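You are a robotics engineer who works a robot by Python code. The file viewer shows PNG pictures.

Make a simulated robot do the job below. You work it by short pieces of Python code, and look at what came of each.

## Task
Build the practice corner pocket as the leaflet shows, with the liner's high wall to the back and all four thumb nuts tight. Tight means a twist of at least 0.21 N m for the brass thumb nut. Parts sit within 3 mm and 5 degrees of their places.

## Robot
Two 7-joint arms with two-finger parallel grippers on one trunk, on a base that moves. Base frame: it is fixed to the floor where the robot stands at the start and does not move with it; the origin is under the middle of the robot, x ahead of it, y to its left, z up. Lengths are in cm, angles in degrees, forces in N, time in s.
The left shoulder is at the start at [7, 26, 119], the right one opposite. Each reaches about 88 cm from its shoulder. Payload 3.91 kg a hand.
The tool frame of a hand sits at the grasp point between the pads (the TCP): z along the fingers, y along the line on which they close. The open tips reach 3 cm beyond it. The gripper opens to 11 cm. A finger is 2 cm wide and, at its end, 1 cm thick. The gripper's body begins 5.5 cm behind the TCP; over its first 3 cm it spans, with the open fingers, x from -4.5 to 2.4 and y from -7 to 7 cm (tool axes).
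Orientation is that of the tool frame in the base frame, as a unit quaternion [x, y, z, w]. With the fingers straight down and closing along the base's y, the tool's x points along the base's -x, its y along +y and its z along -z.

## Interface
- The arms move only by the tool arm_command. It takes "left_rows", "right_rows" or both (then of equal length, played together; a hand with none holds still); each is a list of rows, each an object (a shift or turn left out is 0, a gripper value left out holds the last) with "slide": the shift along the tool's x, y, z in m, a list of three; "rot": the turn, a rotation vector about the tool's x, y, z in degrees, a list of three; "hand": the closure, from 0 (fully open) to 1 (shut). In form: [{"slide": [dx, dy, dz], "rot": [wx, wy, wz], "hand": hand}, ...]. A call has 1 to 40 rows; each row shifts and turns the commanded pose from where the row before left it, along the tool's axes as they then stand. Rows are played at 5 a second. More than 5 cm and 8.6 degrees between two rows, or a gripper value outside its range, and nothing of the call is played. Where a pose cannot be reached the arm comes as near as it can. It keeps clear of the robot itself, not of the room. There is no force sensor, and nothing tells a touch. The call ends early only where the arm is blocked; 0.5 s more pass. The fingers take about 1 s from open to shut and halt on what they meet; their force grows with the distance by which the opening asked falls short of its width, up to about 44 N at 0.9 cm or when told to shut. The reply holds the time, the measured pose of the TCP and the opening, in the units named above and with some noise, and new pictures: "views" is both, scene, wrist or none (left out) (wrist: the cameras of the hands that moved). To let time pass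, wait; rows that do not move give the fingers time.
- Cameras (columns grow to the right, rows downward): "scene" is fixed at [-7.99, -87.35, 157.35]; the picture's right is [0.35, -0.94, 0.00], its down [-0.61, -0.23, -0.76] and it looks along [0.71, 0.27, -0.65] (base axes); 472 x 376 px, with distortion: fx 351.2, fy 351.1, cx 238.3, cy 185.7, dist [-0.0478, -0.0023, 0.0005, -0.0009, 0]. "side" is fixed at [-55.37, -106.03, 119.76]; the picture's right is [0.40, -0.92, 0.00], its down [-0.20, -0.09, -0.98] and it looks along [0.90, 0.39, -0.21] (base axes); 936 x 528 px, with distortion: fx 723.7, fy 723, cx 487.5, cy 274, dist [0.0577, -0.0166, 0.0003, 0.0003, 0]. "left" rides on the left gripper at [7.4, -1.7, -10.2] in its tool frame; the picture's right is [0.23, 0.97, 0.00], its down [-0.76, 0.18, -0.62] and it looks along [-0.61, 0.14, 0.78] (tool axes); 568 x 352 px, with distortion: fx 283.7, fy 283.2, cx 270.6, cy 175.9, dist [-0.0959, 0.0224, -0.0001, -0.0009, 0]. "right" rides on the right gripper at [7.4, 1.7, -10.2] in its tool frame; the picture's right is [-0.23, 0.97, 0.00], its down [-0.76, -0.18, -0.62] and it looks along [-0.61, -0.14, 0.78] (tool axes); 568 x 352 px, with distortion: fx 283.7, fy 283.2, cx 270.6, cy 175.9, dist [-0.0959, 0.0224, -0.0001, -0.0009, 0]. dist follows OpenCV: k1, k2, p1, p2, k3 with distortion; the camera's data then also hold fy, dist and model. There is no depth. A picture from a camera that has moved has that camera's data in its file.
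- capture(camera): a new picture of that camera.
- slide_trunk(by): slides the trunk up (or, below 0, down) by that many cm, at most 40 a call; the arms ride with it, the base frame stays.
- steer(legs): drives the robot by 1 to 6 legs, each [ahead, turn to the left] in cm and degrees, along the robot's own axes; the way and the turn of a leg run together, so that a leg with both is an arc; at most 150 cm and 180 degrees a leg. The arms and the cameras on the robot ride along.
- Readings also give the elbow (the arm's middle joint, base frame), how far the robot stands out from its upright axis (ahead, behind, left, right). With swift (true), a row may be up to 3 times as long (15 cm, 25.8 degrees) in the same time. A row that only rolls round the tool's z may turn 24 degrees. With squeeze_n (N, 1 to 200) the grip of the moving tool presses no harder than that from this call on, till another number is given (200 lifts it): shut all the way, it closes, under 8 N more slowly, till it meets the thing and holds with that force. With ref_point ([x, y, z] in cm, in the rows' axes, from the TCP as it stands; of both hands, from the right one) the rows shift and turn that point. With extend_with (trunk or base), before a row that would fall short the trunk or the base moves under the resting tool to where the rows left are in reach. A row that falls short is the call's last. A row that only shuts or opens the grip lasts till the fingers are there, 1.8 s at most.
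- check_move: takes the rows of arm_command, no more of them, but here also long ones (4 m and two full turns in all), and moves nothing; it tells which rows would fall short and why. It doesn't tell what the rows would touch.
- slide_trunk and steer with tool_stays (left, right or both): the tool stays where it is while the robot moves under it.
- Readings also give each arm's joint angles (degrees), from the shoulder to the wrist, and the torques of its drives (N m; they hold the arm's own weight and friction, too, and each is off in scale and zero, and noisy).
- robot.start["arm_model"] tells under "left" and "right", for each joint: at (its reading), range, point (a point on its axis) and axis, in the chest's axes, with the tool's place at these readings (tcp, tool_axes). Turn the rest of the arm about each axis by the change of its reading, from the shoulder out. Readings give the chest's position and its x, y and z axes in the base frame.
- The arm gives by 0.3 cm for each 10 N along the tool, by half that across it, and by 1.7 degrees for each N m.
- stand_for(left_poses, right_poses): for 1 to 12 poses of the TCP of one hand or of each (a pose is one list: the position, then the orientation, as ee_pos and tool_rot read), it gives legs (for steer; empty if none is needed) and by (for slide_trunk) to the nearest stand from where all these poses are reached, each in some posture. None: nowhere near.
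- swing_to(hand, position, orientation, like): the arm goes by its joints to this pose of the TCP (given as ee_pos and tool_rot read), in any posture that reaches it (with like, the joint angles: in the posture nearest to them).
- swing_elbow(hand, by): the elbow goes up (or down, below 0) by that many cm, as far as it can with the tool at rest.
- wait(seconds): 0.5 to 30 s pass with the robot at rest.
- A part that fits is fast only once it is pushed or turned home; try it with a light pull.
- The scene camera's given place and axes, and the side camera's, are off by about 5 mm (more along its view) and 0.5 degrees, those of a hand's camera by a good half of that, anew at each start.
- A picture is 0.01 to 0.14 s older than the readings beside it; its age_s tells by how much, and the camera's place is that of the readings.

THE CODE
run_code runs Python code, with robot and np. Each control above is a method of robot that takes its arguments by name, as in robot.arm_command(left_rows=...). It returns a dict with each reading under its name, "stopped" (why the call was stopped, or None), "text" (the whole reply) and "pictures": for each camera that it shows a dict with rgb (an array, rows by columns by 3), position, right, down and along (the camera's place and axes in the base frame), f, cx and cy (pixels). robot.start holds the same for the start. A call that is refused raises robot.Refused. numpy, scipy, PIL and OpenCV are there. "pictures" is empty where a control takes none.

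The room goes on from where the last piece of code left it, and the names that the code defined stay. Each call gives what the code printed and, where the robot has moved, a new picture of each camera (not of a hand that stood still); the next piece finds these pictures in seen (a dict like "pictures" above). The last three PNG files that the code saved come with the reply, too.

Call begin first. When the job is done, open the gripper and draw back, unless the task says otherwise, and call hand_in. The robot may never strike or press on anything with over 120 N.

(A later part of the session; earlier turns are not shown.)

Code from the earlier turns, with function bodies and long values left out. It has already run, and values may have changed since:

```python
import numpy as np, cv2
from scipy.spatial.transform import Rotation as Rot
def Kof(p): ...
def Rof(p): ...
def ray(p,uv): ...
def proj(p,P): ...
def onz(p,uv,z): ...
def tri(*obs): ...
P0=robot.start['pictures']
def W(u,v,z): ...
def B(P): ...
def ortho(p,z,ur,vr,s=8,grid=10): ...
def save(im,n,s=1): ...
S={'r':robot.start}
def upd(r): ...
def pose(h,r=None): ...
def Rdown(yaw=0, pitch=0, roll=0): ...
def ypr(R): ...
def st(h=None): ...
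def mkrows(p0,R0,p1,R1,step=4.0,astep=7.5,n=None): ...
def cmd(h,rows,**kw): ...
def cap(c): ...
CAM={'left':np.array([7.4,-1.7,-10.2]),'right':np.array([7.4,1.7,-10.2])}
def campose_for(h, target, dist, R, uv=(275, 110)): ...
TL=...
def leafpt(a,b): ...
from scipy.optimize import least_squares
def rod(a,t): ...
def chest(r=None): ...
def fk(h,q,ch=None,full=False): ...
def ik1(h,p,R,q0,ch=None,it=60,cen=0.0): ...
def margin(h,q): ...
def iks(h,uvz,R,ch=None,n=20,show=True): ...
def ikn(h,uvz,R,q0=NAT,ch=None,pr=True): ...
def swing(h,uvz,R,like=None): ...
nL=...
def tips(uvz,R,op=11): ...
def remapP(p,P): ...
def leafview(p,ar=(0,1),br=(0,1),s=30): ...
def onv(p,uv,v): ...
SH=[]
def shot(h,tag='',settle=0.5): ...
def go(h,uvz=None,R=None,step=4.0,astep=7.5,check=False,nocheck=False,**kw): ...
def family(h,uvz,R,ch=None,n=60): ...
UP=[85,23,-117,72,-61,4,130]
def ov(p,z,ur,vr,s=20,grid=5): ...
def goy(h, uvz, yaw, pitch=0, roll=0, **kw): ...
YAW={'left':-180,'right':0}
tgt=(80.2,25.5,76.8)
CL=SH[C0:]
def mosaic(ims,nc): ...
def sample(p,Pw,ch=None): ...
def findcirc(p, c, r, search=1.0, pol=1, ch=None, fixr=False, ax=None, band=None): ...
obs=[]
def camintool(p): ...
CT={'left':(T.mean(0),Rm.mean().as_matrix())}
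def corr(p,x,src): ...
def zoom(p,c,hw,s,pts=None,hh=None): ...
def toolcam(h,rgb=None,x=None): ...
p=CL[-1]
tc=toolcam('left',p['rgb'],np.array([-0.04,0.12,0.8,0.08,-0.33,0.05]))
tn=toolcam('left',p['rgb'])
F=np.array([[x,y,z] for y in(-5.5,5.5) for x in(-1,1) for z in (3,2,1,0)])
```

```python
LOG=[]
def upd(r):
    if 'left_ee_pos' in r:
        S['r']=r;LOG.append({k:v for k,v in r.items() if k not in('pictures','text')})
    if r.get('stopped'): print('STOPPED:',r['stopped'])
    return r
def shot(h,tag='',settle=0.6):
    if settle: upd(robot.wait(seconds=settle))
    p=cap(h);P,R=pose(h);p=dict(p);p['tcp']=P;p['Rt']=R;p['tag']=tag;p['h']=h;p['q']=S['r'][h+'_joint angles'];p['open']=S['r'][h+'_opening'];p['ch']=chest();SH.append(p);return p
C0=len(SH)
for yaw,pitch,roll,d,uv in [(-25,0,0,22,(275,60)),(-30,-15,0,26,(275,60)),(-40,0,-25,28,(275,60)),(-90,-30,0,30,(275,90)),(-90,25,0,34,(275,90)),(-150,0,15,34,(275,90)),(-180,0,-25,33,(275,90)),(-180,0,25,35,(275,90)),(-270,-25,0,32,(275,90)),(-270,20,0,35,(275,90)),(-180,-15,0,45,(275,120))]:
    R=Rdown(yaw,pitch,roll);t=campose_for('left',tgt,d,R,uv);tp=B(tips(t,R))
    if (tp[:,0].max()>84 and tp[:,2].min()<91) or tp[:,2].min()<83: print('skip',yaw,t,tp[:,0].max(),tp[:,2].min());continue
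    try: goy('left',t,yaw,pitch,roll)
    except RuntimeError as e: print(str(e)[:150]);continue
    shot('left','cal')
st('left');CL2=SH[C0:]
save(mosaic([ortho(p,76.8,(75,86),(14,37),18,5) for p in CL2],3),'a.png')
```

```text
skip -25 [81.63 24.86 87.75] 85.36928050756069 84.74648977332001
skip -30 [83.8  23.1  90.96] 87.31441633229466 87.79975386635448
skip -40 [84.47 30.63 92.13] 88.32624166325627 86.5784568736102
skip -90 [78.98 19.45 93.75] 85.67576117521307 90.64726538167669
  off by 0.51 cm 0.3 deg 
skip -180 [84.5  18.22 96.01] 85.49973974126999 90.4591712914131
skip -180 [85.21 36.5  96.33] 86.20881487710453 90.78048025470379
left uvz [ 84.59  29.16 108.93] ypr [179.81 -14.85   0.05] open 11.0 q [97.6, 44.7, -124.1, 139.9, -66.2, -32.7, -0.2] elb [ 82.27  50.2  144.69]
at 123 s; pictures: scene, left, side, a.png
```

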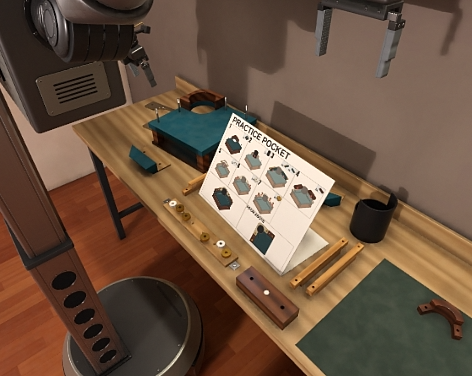

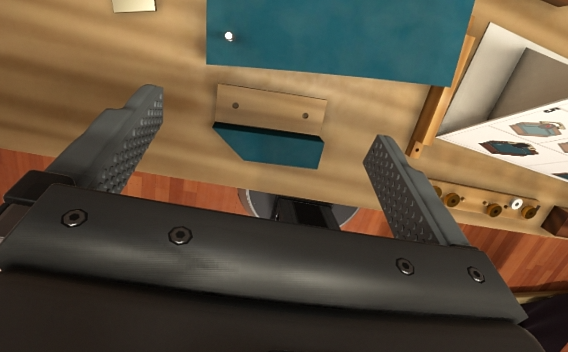

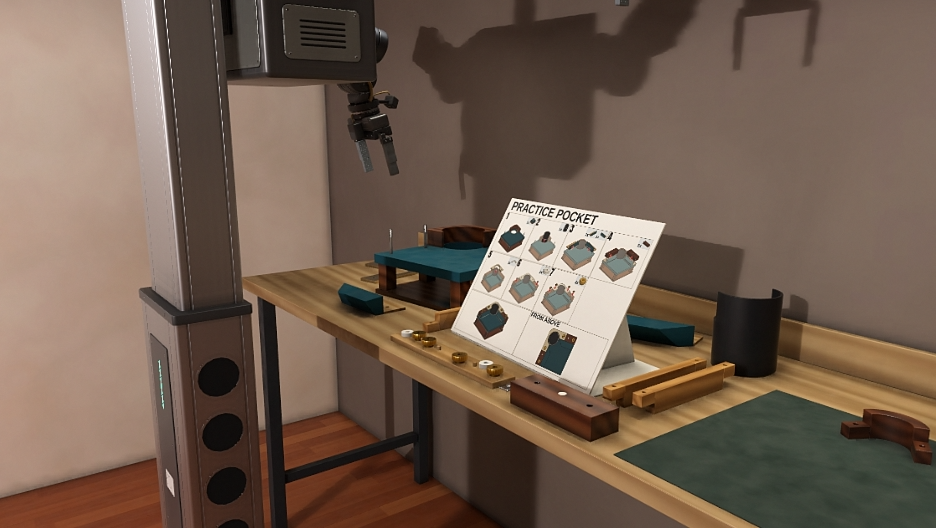

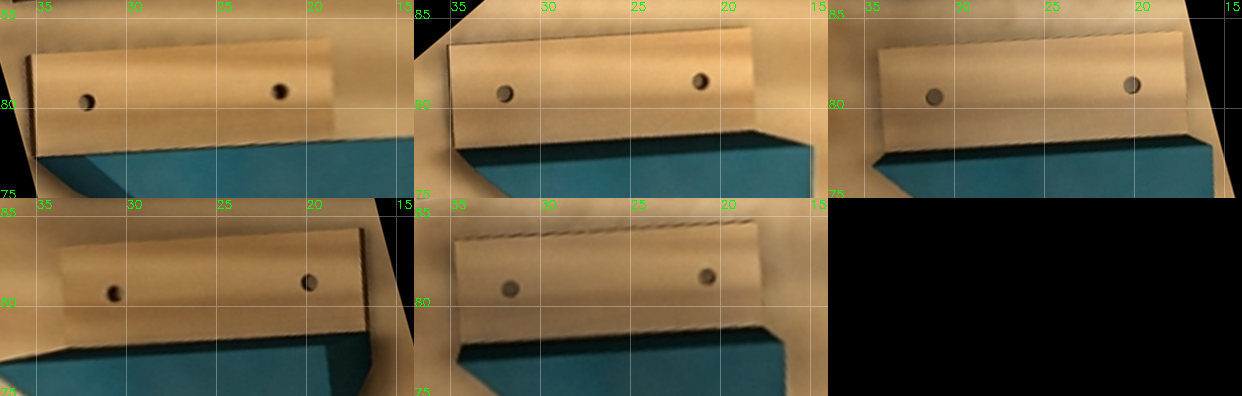

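```python
d=np.array([np.r_[B(np.array(r['left_ee_pos'])-fk('left',r['left_joint angles'],chest(r))[0]),np.degrees(Rot.from_matrix(pose('left',r)[1]@fk('left',r['left_joint angles'],chest(r))[1].T).as_rotvec())] for r in LOG]);print('tcp-fk',d.mean(0),d.std(0),len(d))
d=np.array([np.r_[B(np.array(r['right_ee_pos'])-fk('right',r['right_joint angles'],chest(r))[0])] for r in LOG]);print('tcp-fk R',d.mean(0),d.std(0))
print(np.array([r['chest position'] for r in LOG]).std(0))
def srcs(p):
    t,Rc=CT[p['h']];R2=Rof(p).T@Rc;o=[(p['tcp'],p['Rt']),(p['position']-R2@t,R2)]
    if 'ch' in p:o.append(fk(p['h'],p['q'],p['ch']))
    return o
for p in CL2:
    s=srcs(p);print(B(s[0][0]-s[2][0]),B(s[1][0]-s[2][0]),np.degrees(Rot.from_matrix(s[0][1]@s[2][1].T).as_rotvec()),np.degrees(Rot.from_matrix(s[1][1]@s[2][1].T).as_rotvec()))
ALL=CL+CL2
for i,p in enumerate(CL2):
    for j,c in enumerate([(80.4,31.6,76.8),(81.1,20.7,76.8)]):
        f=findcirc(p,c,0.47,1.3);obs.append((i+len(CL),j,f['uv']))
def fused(p,w):
    s=srcs(p);w=np.array(w[:len(s)],float)+1e-6;w/=w.sum()
    return sum(a*x[0] for a,x in zip(w,s)),Rot.from_matrix([x[1] for x in s]).mean(w).as_matrix()
def mkcam(p,P,R,x):
    q=dict(p);t,Rc=CT[p['h']];q['position']=P+R@(t+Rc.T@x[:3]);q['right'],q['down'],q['along']=Rot.from_rotvec(np.radians(x[3:6])).as_matrix()@Rc@R.T;q['tcp']=P;q['Rt']=R;return q
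FT={'left':np.array([(162.7,87.0),(162.4,122),(377.2,134.0),(362.3,162.0)])}
def calib(h,shots,obs,X0,w,fw=1.0):
    fs=[fused(p,w) for p in shots]
    def res(x):
        X=x[8:].reshape(-1,3);qs=[mkcam(p,*f,x) for p,f in zip(shots,fs)]
        a,zt=x[6:8];F=np.array([[a,-5.5,zt],[-a,-5.5,zt],[a,5.5,zt],[-a,5.5,zt]])
        return np.r_[np.concatenate([proj(qs[i],W(*X[j]))[0]-uv for i,j,uv in obs]),fw*(proj(toolcam(h,None,x),F)-FT[h]).ravel(),(zt-3)/0.2,x[:6]/0.4*0.5]
    so=least_squares(res,np.r_[np.zeros(6),0.9,3,np.ravel(X0)]);n=len(obs)*2
    print(w,so.x,'rms',so.fun[:n].std().round(2),'last',so.fun[44:n].std().round(2),'ft',so.fun[n:n+8]);return so
for w in [(1,0,0),(0,1,0),(1,1,0),(1,2,0),(1,2,2),(1,2,20)]:
    so=calib('left',ALL,obs,[80.4,31.6,76.8,81.1,20.7,76.8],w)
```

```text
tcp-fk [ 0.06  0.   -0.03 -0.02 -0.01  0.  ] [0.06 0.13 0.05 0.09 0.07 0.1 ] 10
tcp-fk R [ 0.02 -0.01  0.02] [0.03 0.09 0.06]
[0.04 0.04 0.11]
[ 0.1  -0.12  0.01] [ 0.03 -0.12  0.07] [-0.07 -0.06 -0.1 ] [-0.01 -0.19  0.  ]
[ 0.09  0.11 -0.13] [-0.17  0.03  0.06] [-0.07 -0.03  0.16] [-0.01 -0.04  0.03]
[ 0.11 -0.03  0.03] [-0.07  0.1  -0.09] [ 0.08 -0.08  0.15] [ 0.02 -0.02  0.04]
[-0.   -0.2  -0.04] [-0.11 -0.17  0.02] [-0.07  0.04 -0.08] [-0.09  0.01  0.07]
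[-0.04  0.27  0.01] [-0.15  0.07  0.03] [ 0.19 -0.04 -0.01] [ 0.01 -0.01 -0.04]
(1, 0, 0) [-0.24  0.17  0.5   0.36 -0.62  0.2   0.95  2.89 80.54 31.49 76.63 81.27 20.59 76.61] rms 0.8 last 0.63 ft [ 0.31 -0.13 -0.02 -0.29  0.08  0.11 -0.11  0.18]
(0, 1, 0) [-0.2   0.18  0.55  0.16 -0.52 -0.04  0.95  2.96 80.46 31.48 76.56 81.15 20.57 76.51] rms 0.65 last 0.37 ft [-0.23  0.3  -0.38  0.16 -0.29 -0.38 -0.29 -0.18]
(1, 1, 0) [-0.22  0.17  0.54  0.28 -0.58  0.08  0.95  2.94 80.5  31.48 76.6  81.21 20.58 76.56] rms 0.49 last 0.36 ft [ 0.01  0.08 -0.22 -0.07 -0.09 -0.13 -0.18 -0.  ]
(1, 2, 0) [-0.22  0.17  0.54  0.24 -0.56  0.04  0.95  2.95 80.49 31.48 76.59 81.19 20.58 76.54] rms 0.48 last 0.32 ft [-0.07  0.15 -0.28  0.   -0.15 -0.22 -0.21 -0.06]
(1, 2, 2) [-0.21  0.17  0.53  0.27 -0.53  0.01  0.95  2.94 80.49 31.48 76.61 81.19 20.59 76.59] rms 0.51 last 0.39 ft [-0.14  0.22 -0.31  0.07 -0.2  -0.3  -0.25 -0.13]
(1, 2, 20) [-0.2   0.18  0.51  0.3  -0.49 -0.02  0.95  2.92 80.5  31.48 76.63 81.19 20.59 76.64] rms 0.61 last 0.68 ft [-0.21  0.3  -0.34  0.14 -0.27 -0.4  -0.3  -0.21]
at 123 s; pictures: none, as the robot has not moved
```

```python
WG=(1,1.6,1)
so=calib('left',ALL,obs,[80.4,31.6,76.8,81.1,20.7,76.8],WG);XC={'left':so.x[:6]}
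def fix(p):
    if p.get('fixed'): return p
    q=mkcam(p,*fused(p,WG),XC[p['h']]);q['fixed']=True;return q
def look(h,tag='',settle=0.6): return fix(shot(h,tag,settle))
s1,s2,s3=[fix(p) for p in SH[1:4]]
print('stud L2 top',B(tri((s1,(786/2.4-.3,245/2.4-.3)),(s3,(464/2.4-.3,86/2.4-.3)))[0]))
print('stud L2 bot',B(tri((s1,(761/2.4-.3,210/2.4-.3)),(s3,(499/2.4-.3,50/2.4-.3)))[0]))
print('stud L1 top',B(onz(s3,(483/2.4-.3,358/2.4-.3),92.5)))
print('stud B1 top',B(onz(s2,(840/2.4-.3,547/2.4-.3),92.5)))
BV=[]
goy('left',(95,28,108),-180)
for t,yaw,pitch in [((97,33,101),-180,0),((99,33,100),-270,0),((104,30,100),-135,0),((110,22,100),-90,0),((108,22,100),-10,0),((106,30,101),-10,0),((93,32,100),-20,0)]:
    goy('left',t,yaw,pitch);BV.append(look('left','base'))
save(mosaic([p['rgb'][:220] for p in BV],2),'a.png',1.25)
```

```text
(1, 1.6, 1) [-0.21  0.17  0.53  0.27 -0.54  0.03  0.95  2.94 80.49 31.48 76.61 81.19 20.59 76.58] rms 0.48 last 0.33 ft [-0.1   0.18 -0.29  0.03 -0.17 -0.26 -0.23 -0.1 ]
stud L2 top [100.4   34.45  92.32]
stud L2 bot [100.44  34.46  86.32]
stud L1 top [89.96 32.84 92.5 ]
stud B1 top [116.94  12.7   92.5 ]
  off by 0.69 cm 0.3 deg
at 145 s; pictures: scene, left, side, a.png
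```

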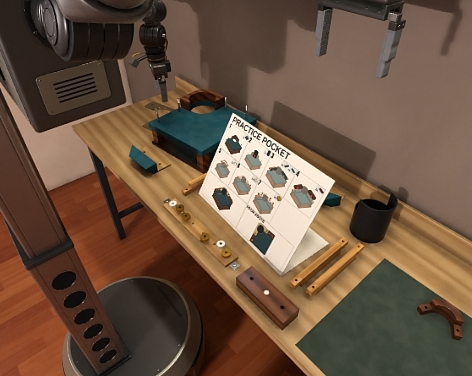

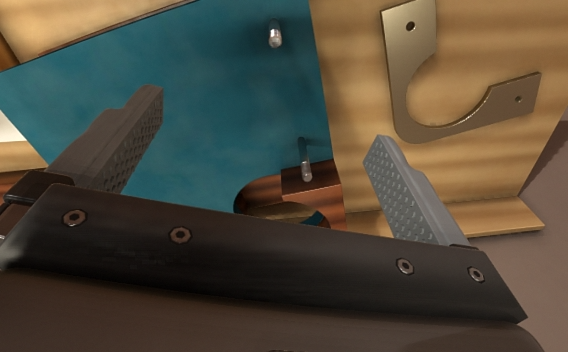

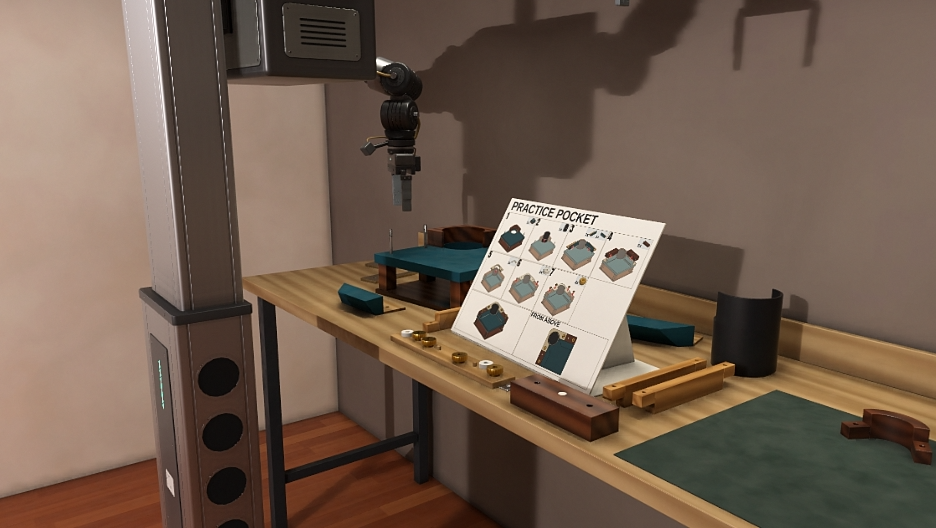

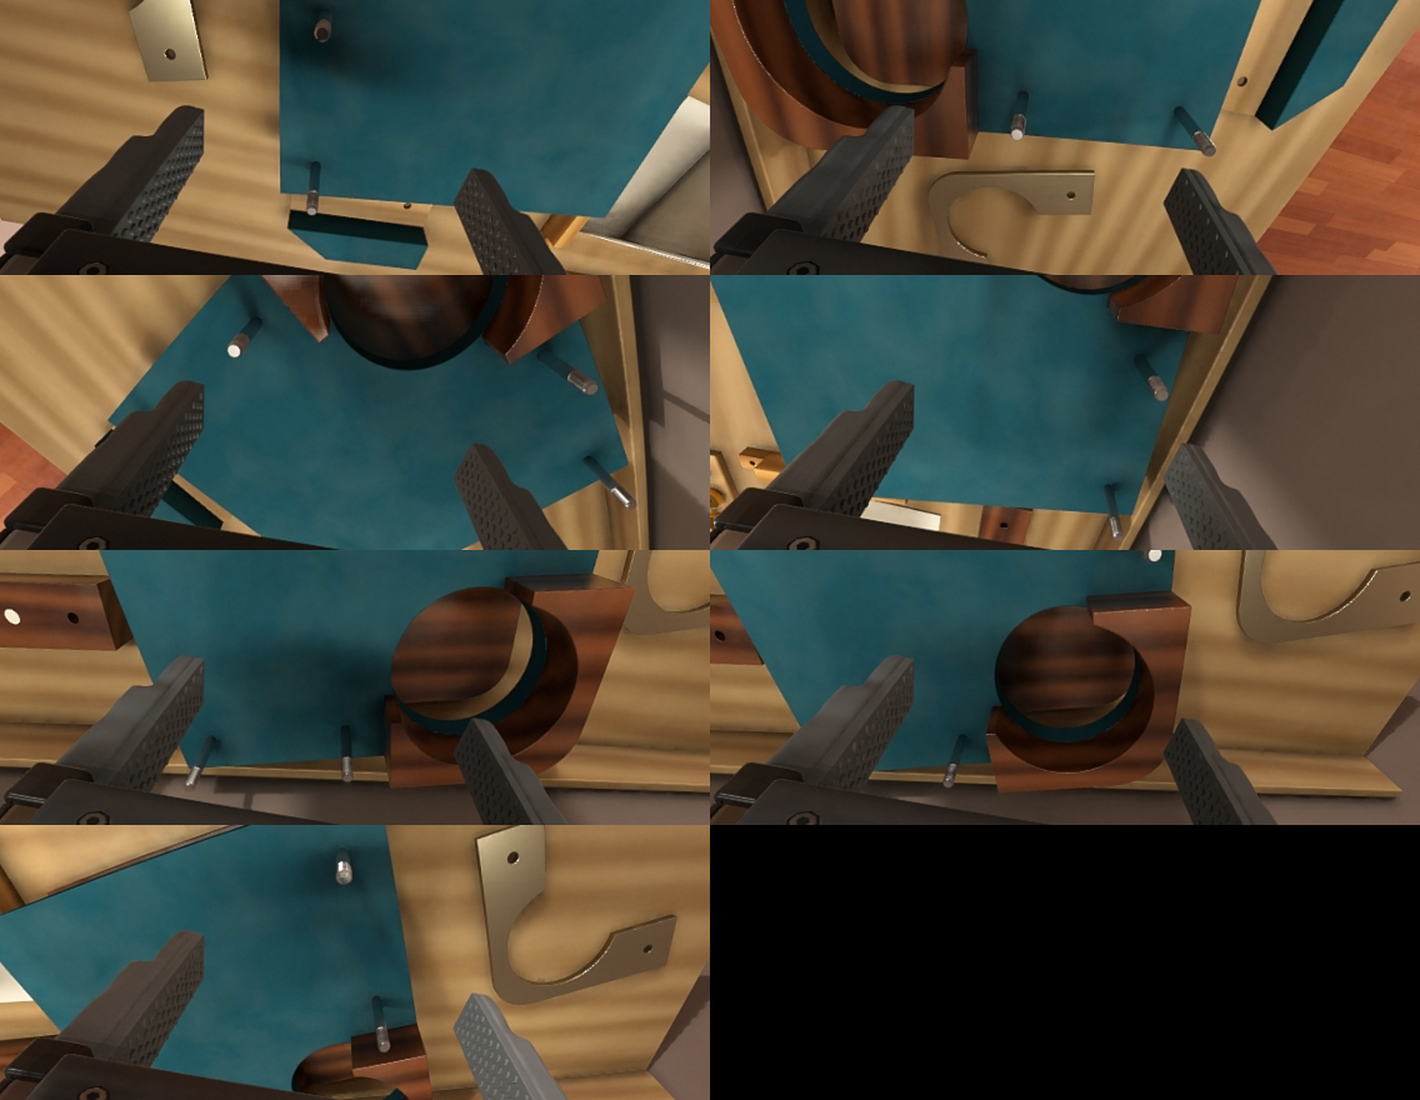

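```python
STUD0={'L1':(89.6,32.9),'L2':(100.4,34.45),'B2':(114.9,23.6),'B1':(116.6,12.7)}
ims=[]
for n,c in STUD0.items():
    for p in BV: ims.append(ortho(p,92.3,(c[0]-1.5,c[0]+1.5),(c[1]-1.5,c[1]+1.5),65,1))
save(mosaic(ims,7),'a.png')
save(mosaic([ortho(p,86.3,(84,124),(4,44),16,5) for p in (BV[0],BV[1],BV[4],BV[5])],2),'b.png')
```

```text
at 145 s; pictures: a.png, b.png
```

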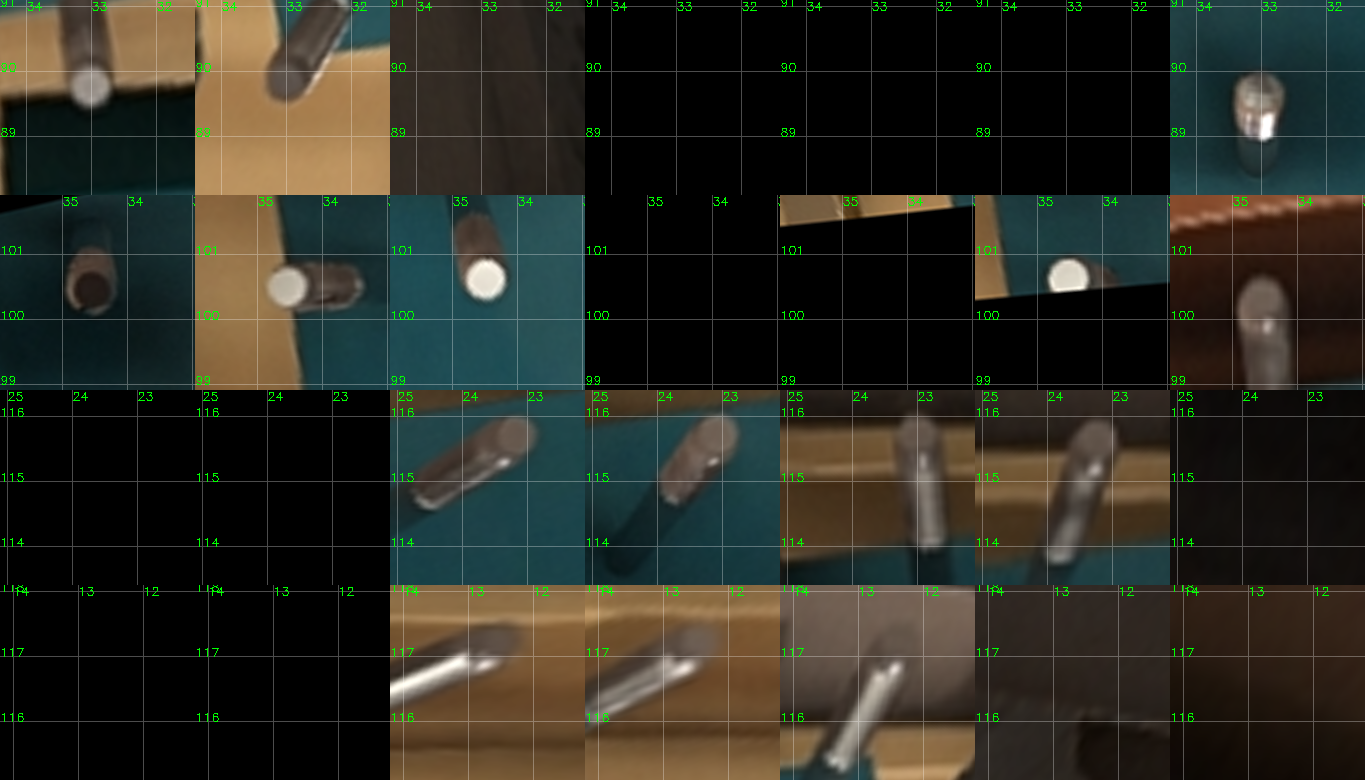

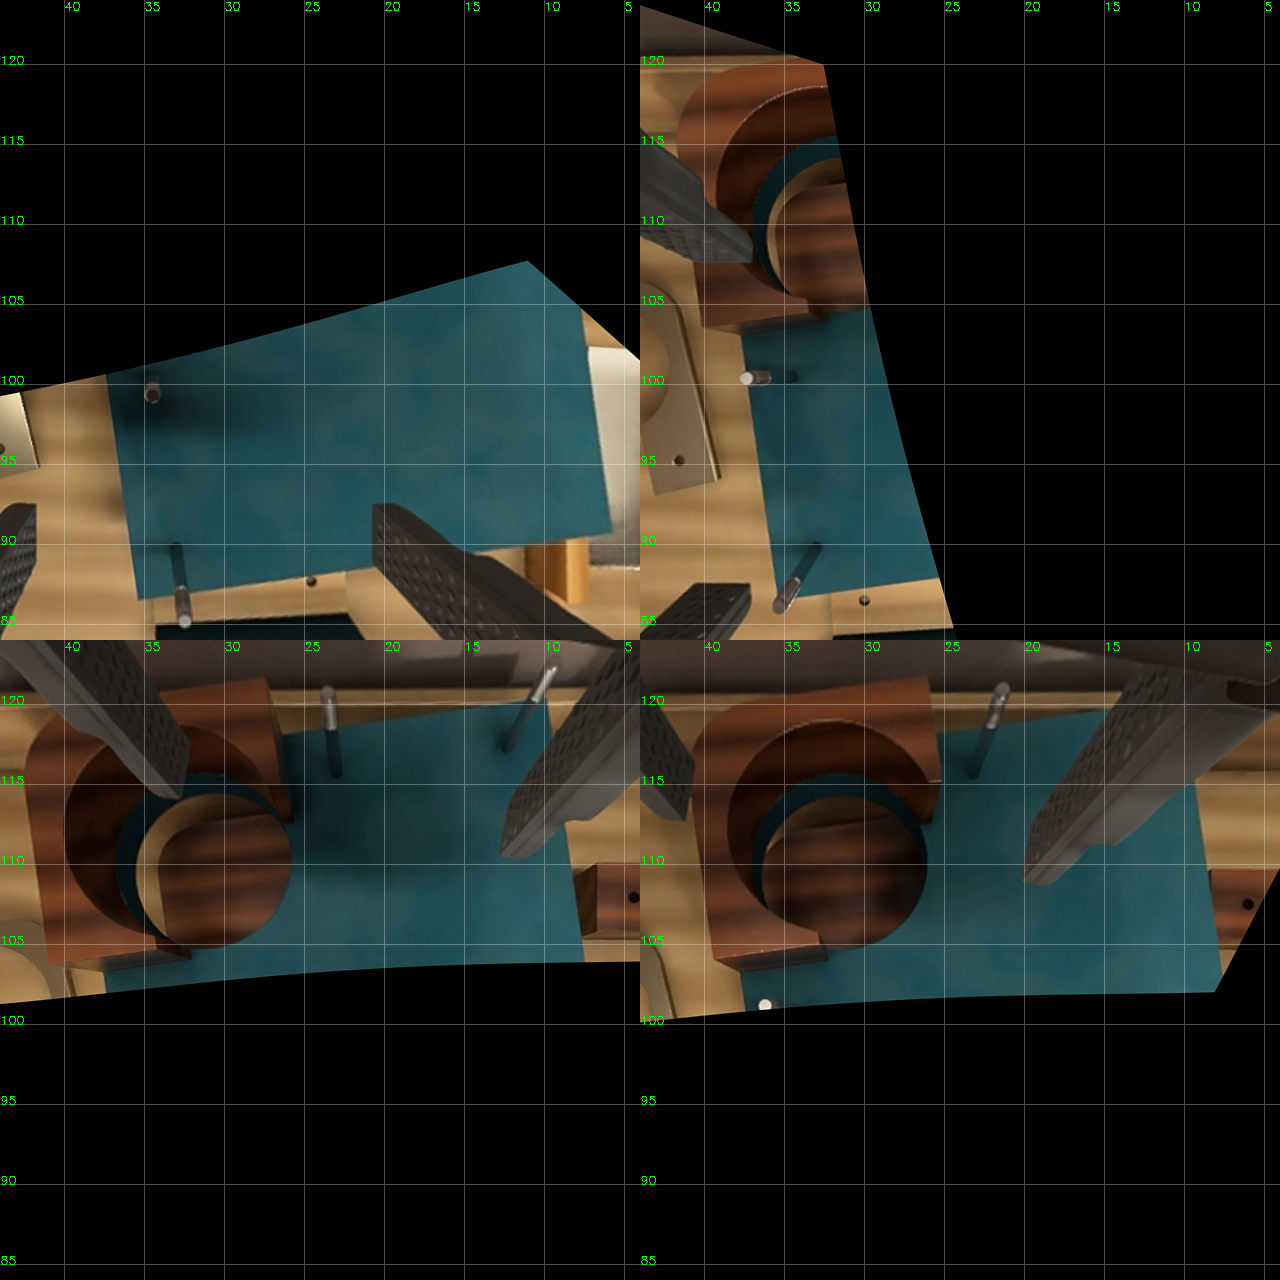

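```python
STUD0={'L1':(89.72,33.0),'L2':(100.53,34.53),'B2':(115.68,23.17),'B1':(117.25,12.38)}
use={'L1':[0,1],'L2':[0,1,2,6],'B2':[2,3,4,5],'B1':[2,3]}
for n,c in STUD0.items():
    ob=[]
    for i in use[n]:
        f=findcirc(BV[i],(*c,92.3),0.29,0.25,pol=0,fixr=True,band=0.1);ob.append((BV[i],f['uv']));print(n,i,f['c'],round(f['r'],2))
    X,e=tri(*ob);print('  ->',B(X),e)
ob=[]
for p in (BV[4],BV[5],s1):
    f=findcirc(p,(110.2,31.4,86.3),5.45,0,pol=0,ch=(-1,0.5,0.5),band=0.3);print(f);ob.append((p,f['uv']))
print(B(tri(*ob)[0]))
# wall / backsplash
p=BV[5]
print('splash bottom',B(onz(p,(525,165),76.2)),B(onz(fix(SH[0]),(470,163),76.2)))
print('splash top',B(tri((p,(552,197.6)),(fix(SH[0]),(487,184)),(P0['scene'],(526/3,228/3)))[0]))
sd=P0['side'];print('floor-wall',B(onz(sd,(340,411),0)),B(onz(sd,(500,527),0)))
save(mosaic([zoom(sd,(380,440),80,4),zoom(p,(520,180),45,7)],2),'a.png')
```

```text
L1 0 [89.77 33.01 92.3 ] 0.29
L1 1 [89.82 33.01 92.3 ] 0.29
  -> [89.82 33.01 92.33] [0.02, 0.02]
L2 0 [100.39  34.54  92.3 ] 0.31
L2 1 [100.49  34.53  92.3 ] 0.29
L2 2 [100.61  34.48  92.3 ] 0.29
L2 6 [100.28  34.57  92.3 ] 0.33
  -> [100.46  34.55  92.14] [0.09, 0.07, 0.11, 0.04]
B2 2 [115.71  23.15  92.3 ] 0.29
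B2 3 [115.74  23.06  92.3 ] 0.29
B2 4 [115.73  23.    92.3 ] 0.29
B2 5 [115.65  23.23  92.3 ] 0.29
  -> [115.8   23.06  92.16] [0.03, 0.05, 0.06, 0.11]
B1 2 [117.26  12.48  92.3 ] 0.29
B1 3 [117.18  12.46  92.3 ] 0.29
  -> [117.29  12.33  92.17] [0.04, 0.04]
{'c': array([110.22,  31.34,  86.3 ]), 'r': np.float64(5.507028448655894), 'uv': array([374.4,  95.2]), 'res': 0.01520315942886974, 'n': 48}
{'c': array([110.15,  31.56,  86.3 ]), 'r': np.float64(5.501089108605249), 'uv': array([285.83, 104.92]), 'res': 0.014986663987058613, 'n': 48}
{'c': array([110.05,  31.51,  86.3 ]), 'r': np.float64(5.513146118238245), 'uv': array([271.46, 155.66]), 'res': 0.01587175786329631, 'n': 48}
[110.47  31.63  85.57]
splash bottom [122.3   73.48  76.2 ] [121.85  72.8   76.2 ]
splash top [121.79  71.01  84.78]
floor-wall [126.06 141.37   0.  ] [124.88  33.32   0.  ]
at 145 s; pictures: a.png
```

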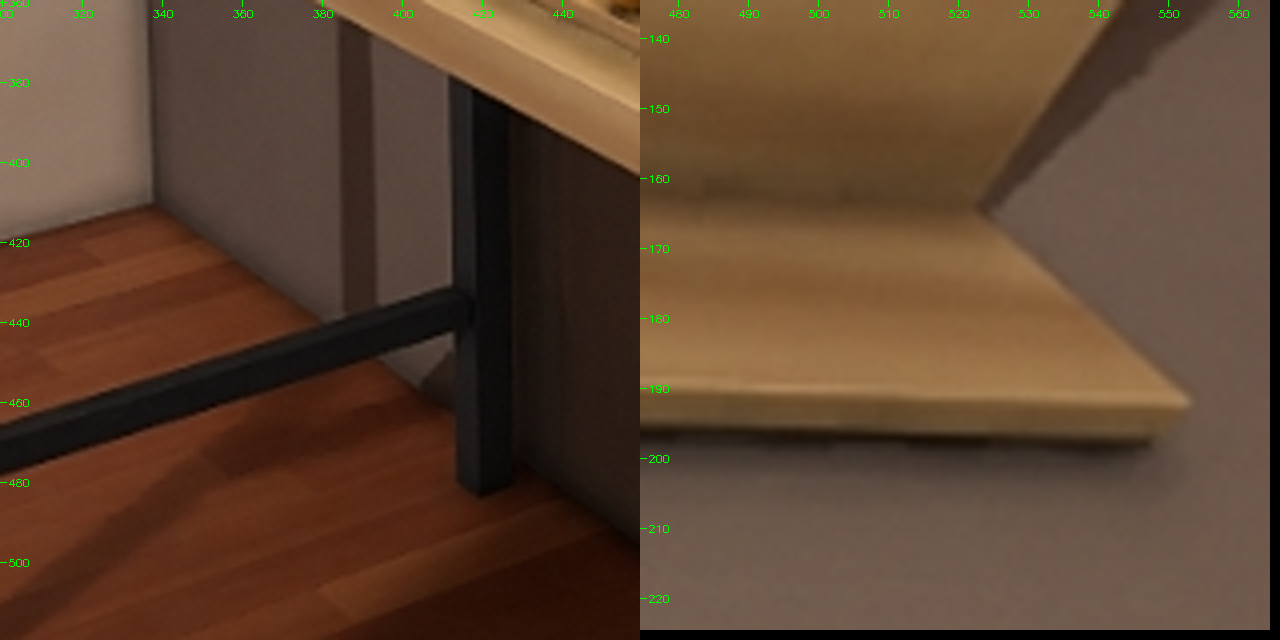

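```python
goy('left',(104,45,106),-150)
goy('left',(104,50,104),-270,0);pl1=look('left','plate')
goy('left',(108,52,104),-270,25);w1=look('left','wall')
save(w1['rgb'][:240],'a.png',2.4)
save(ortho(w1,0,(100,140),(60,160),12,5),'b.png')
save(ortho(pl1,76.6,(86,112),(42,70),40,1),'c.png')
```

```text
at 155 s; pictures: scene, left, side, a.png, b.png, c.png
```

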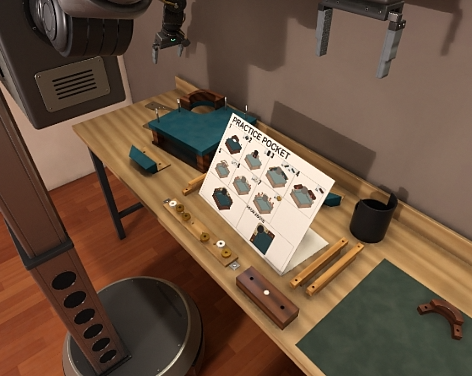

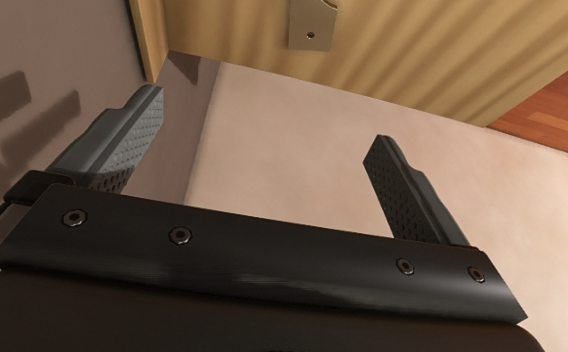

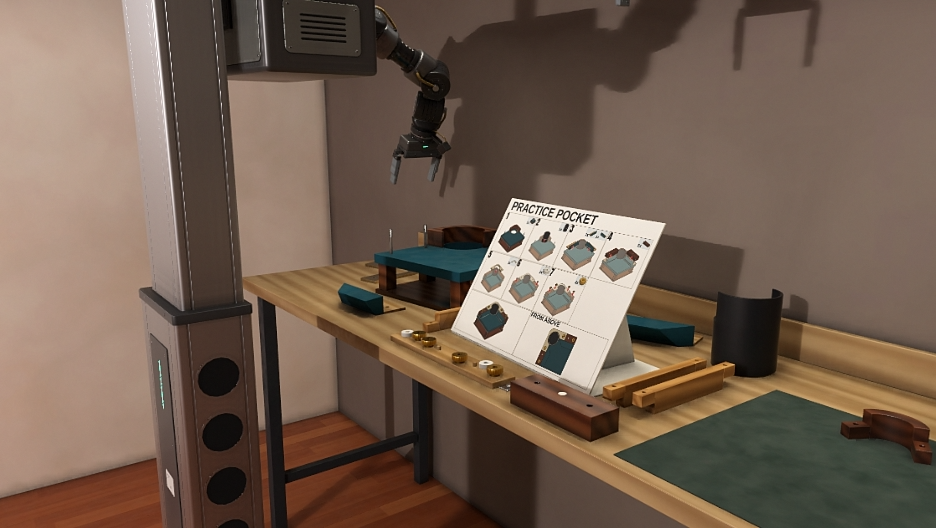

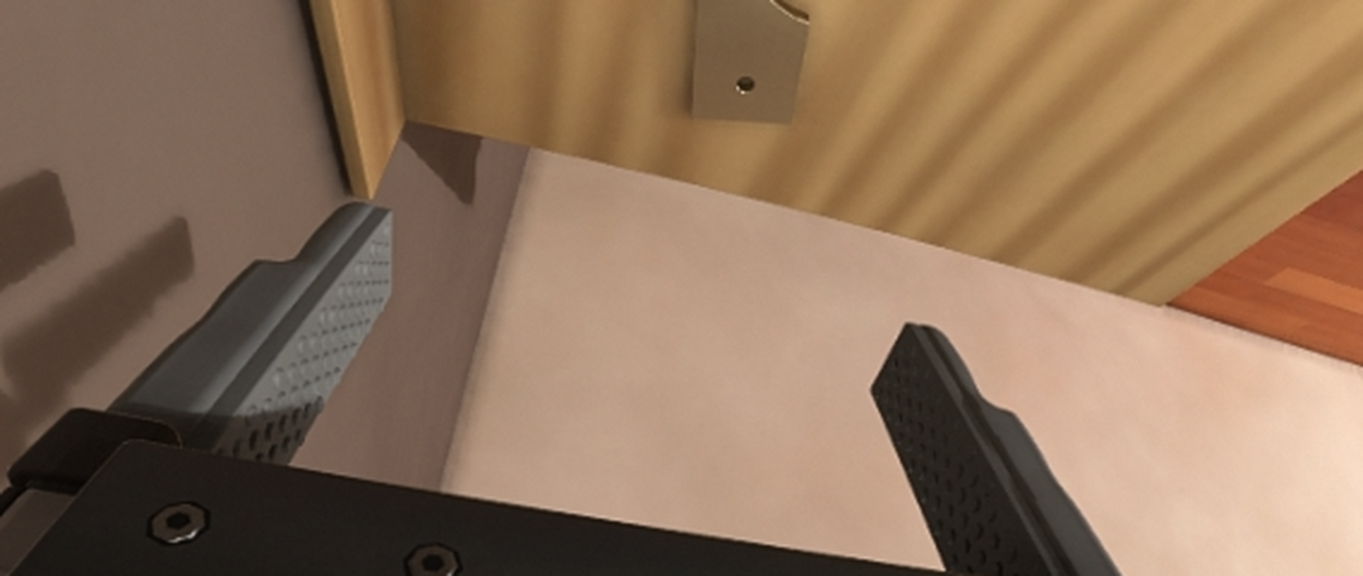

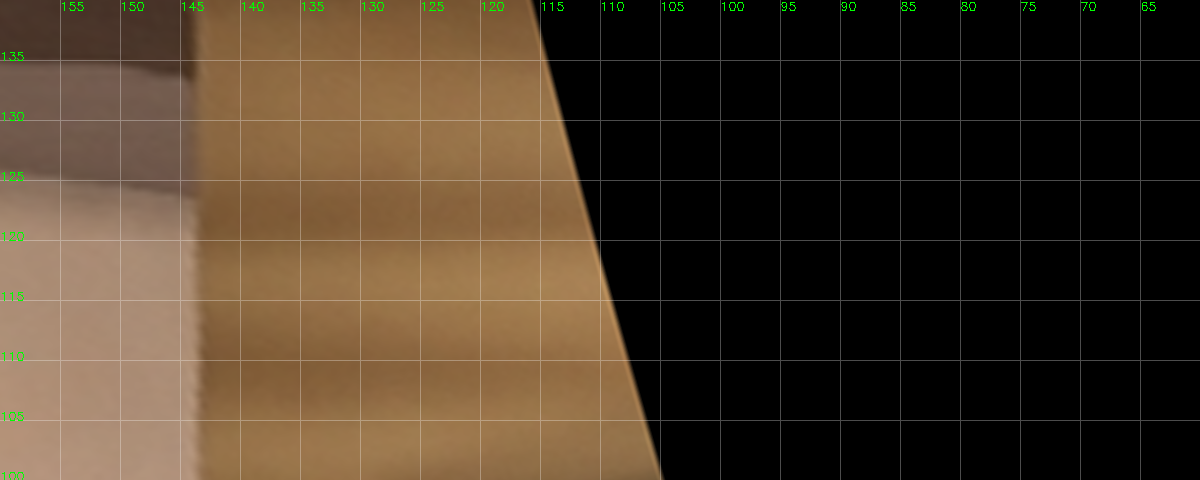

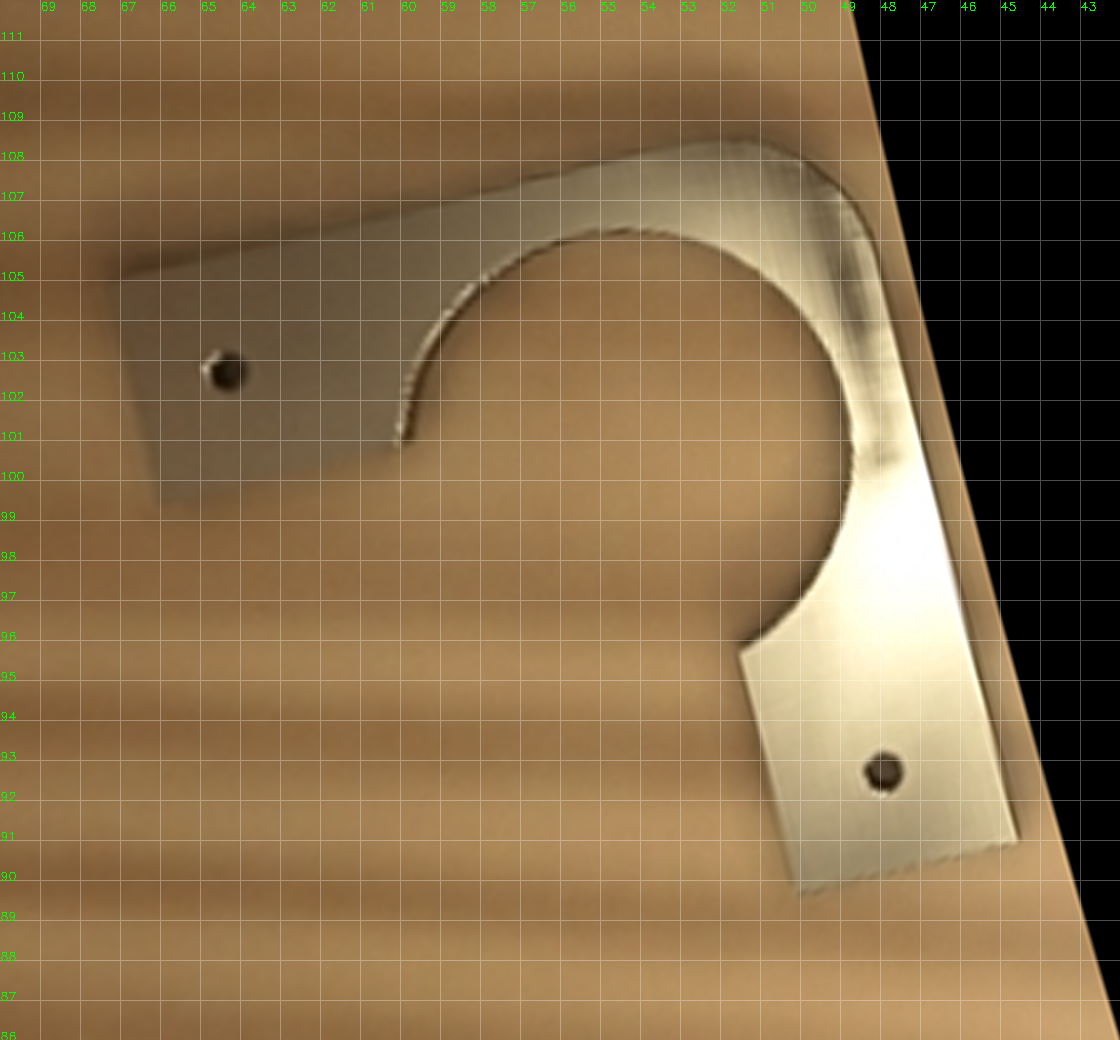

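```python
tc=toolcam('left',w1['rgb'],XC['left'])
def onx(p,uv,x,i=0):
    o,d=ray(p,uv);return o+d*(x-o[i])/d[i]
for uv in [(487,250),(528,320),(52,184),(0,250),(75,217),(180,234),(405,266),(476,273)]: print(uv,onx(tc,uv,2.4))
print('shadow tip',*[B(x) if i==0 else x for i,x in enumerate(tri((w1,(472/2.4,203/2.4)),(s1,(1176/2.4,464/2.4))))])
for p,uvs in [(w1,[(404/2.4,121/2.4),(388/2.4,10/2.4)])]:
    for uv in uvs: print(B(onz(p,uv,76.2)))
save(ortho(BV[4],84.3,(116,128),(0,60),22,2),'a.png')
sd=P0['side']
save(mosaic([zoom(sd,(385,90),60,5,hh=95),zoom(seen['side'],(420,120),60,5,hh=95)],2),'b.png')
```

```text
(487, 250) [ 2.4   5.28 -5.61]
(528, 320) [ 2.4   5.07 -7.51]
(52, 184) [ 2.4  -5.27 -5.69]
(0, 250) [ 2.4  -5.19 -7.32]
(75, 217) [ 2.4  -4.43 -6.41]
(180, 234) [ 2.4  -2.47 -6.41]
(405, 266) [ 2.4   2.35 -6.44]
(476, 273) [ 2.4   4.36 -6.41]
shadow tip [122.08 100.39  57.4 ] [0.12, 0.12]
[122.02  73.15  76.2 ]
[122.28  65.71  76.2 ]
at 155 s; pictures: a.png, b.png
```

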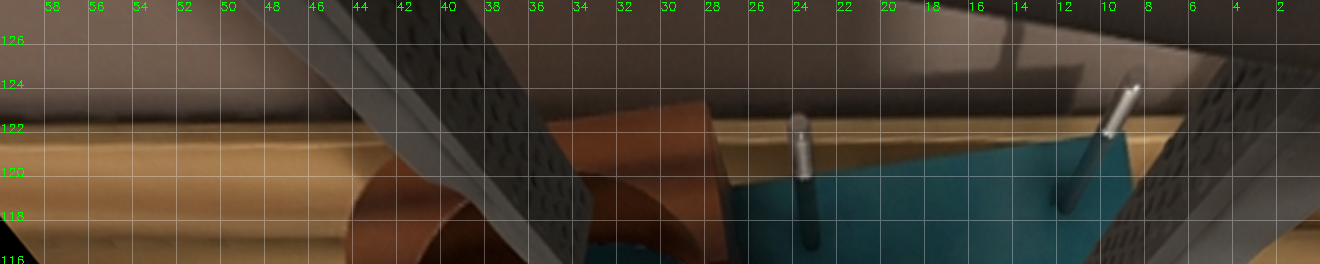

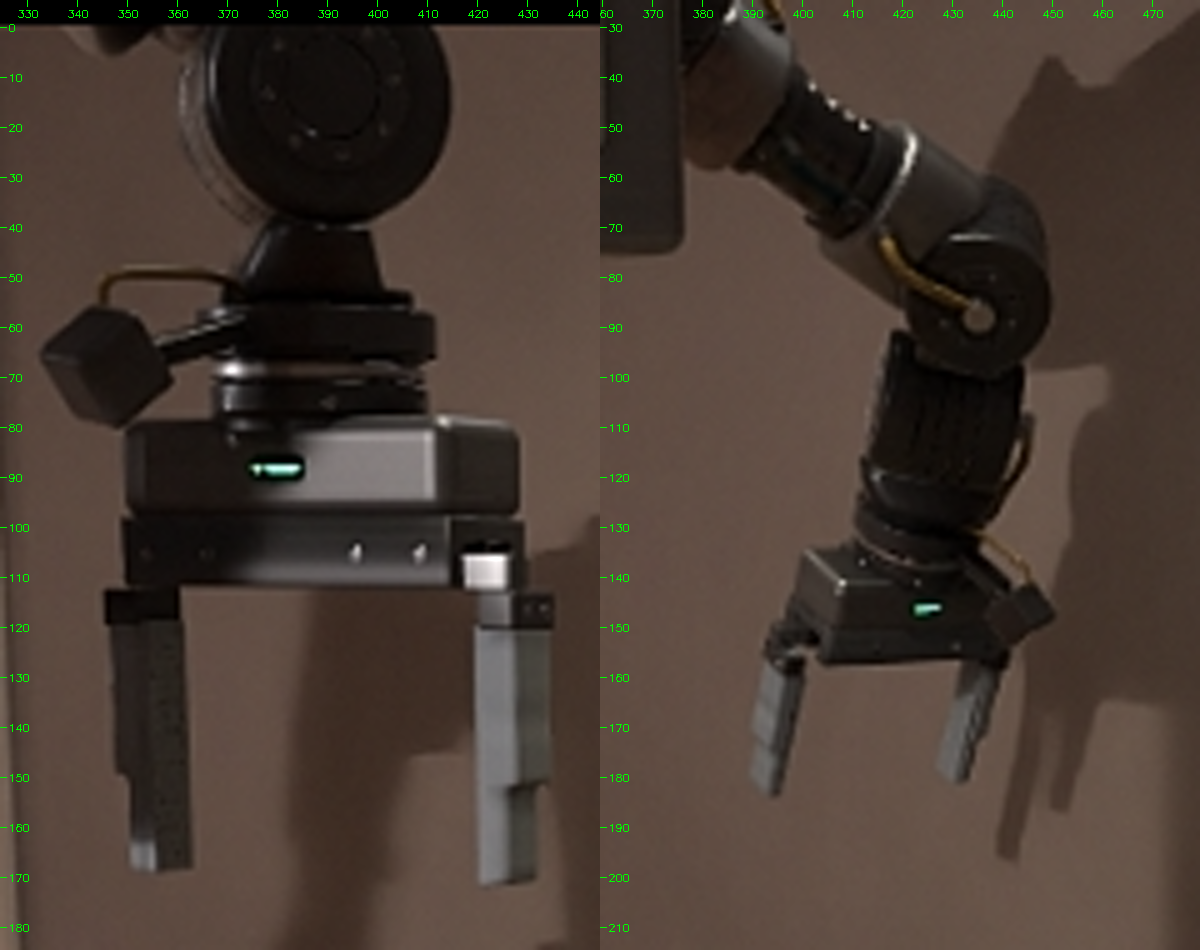

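```python
goy('left',(88,45,112),-180,0)
q,e=ikn('right',(80,-52,112),Rdown(30,0),UP)
r=swing('right',(80,-52,112),Rdown(30,0),q);YAW['right']=30
Tn=np.array([7.4,1.7,-10.2]);
p=shot('right');print(camintool(p))
M=np.diag([1,-1,1.]);Rl=CT['left'][1];Rr=np.diag([-1,1,1.])@Rl@M;print(Rr)
CT['right']=(Tn,Rr);XC['right']=np.zeros(6)
```

```text
right [ 91.  84. -99. 121. -83.  -4.  96.] e0.32 m1 elb [ 60.01 -63.74 141.57]
right uvz [ 80.04 -52.05 112.21] ypr [29.92  0.23 -0.  ] open 11.0 q [80.0, 83.9, -87.2, 120.3, -84.2, -4.6, 96.0] elb [ 59.83 -63.73 141.16]
(array([  7.45,   1.68, -10.17]), array([[-0.23,  0.97,  0.  ],
       [-0.76, -0.18, -0.62],
       [-0.61, -0.15,  0.78]]))
[[-0.23  0.97  0.  ]
 [-0.76 -0.18 -0.62]
 [-0.61 -0.14  0.78]]
at 163 s; pictures: scene, right, left, side
```

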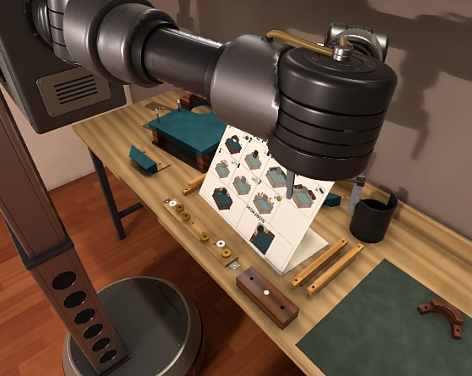

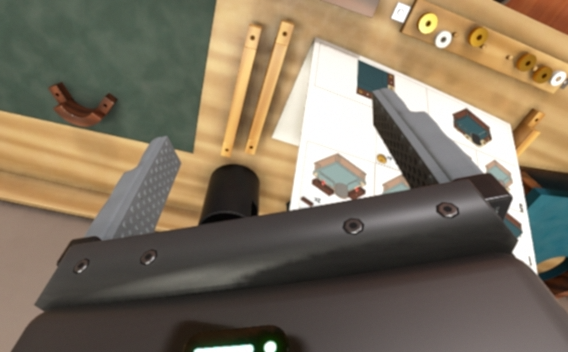

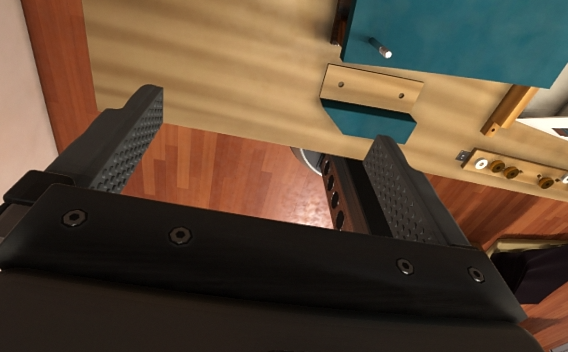

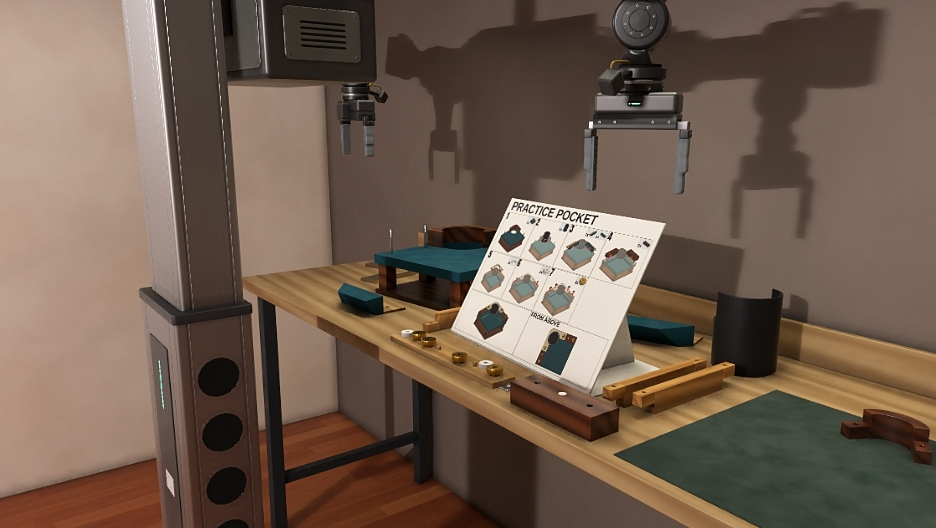

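```python
C0=len(SH);tg=(72.6,-47.5,79.9)
goy('right',(74,-50,102),30)
for yaw,pitch,roll,d,uv in [(10,0,0,36,(275,70)),(10,0,0,24,(275,80)),(45,-10,0,24,(275,110)),(90,0,0,24,(275,90)),(90,-20,0,26,(275,90)),(90,15,0,28,(275,80)),(135,0,0,25,(275,90)),(180,0,0,25,(275,90)),(180,-20,0,26,(275,90)),(180,0,15,28,(275,90)),(225,0,0,26,(275,90)),(270,0,0,25,(275,90)),(270,20,0,28,(275,90)),(180,0,0,38,(275,80))]:
    R=Rdown(yaw,pitch,roll);t=campose_for('right',tg,d,R,uv);tp=tips(t,R);cl=((tp-TL)@nL).min()
    if cl<5 or tp[:,2].min()<84: print('skip',yaw,t,cl);continue
    try: goy('right',t,yaw,pitch,roll)
    except RuntimeError as e: print(str(e)[:150]);continue
    shot('right','cal')
st('right');CR=SH[C0:]
save(mosaic([ortho(p,79.9,(67,78),(-59,-36),18,5) for p in CR],3),'a.png')
p=CR[0];save(mosaic([zoom(p,(160,160),45,7),zoom(p,(385,112),45,7)],2),'b.png')
```

```text
off by 0.56 cm 0.3 deg 
right uvz [ 77.69 -47.99 104.94] ypr [-179.71    0.25   -0.05] open 11.0 q [85.0, 79.5, -111.6, 123.6, -68.1, -15.0, -49.1] elb [ 62.37 -62.95 140.8 ]
at 196 s; pictures: scene, right, side, a.png, b.png
```

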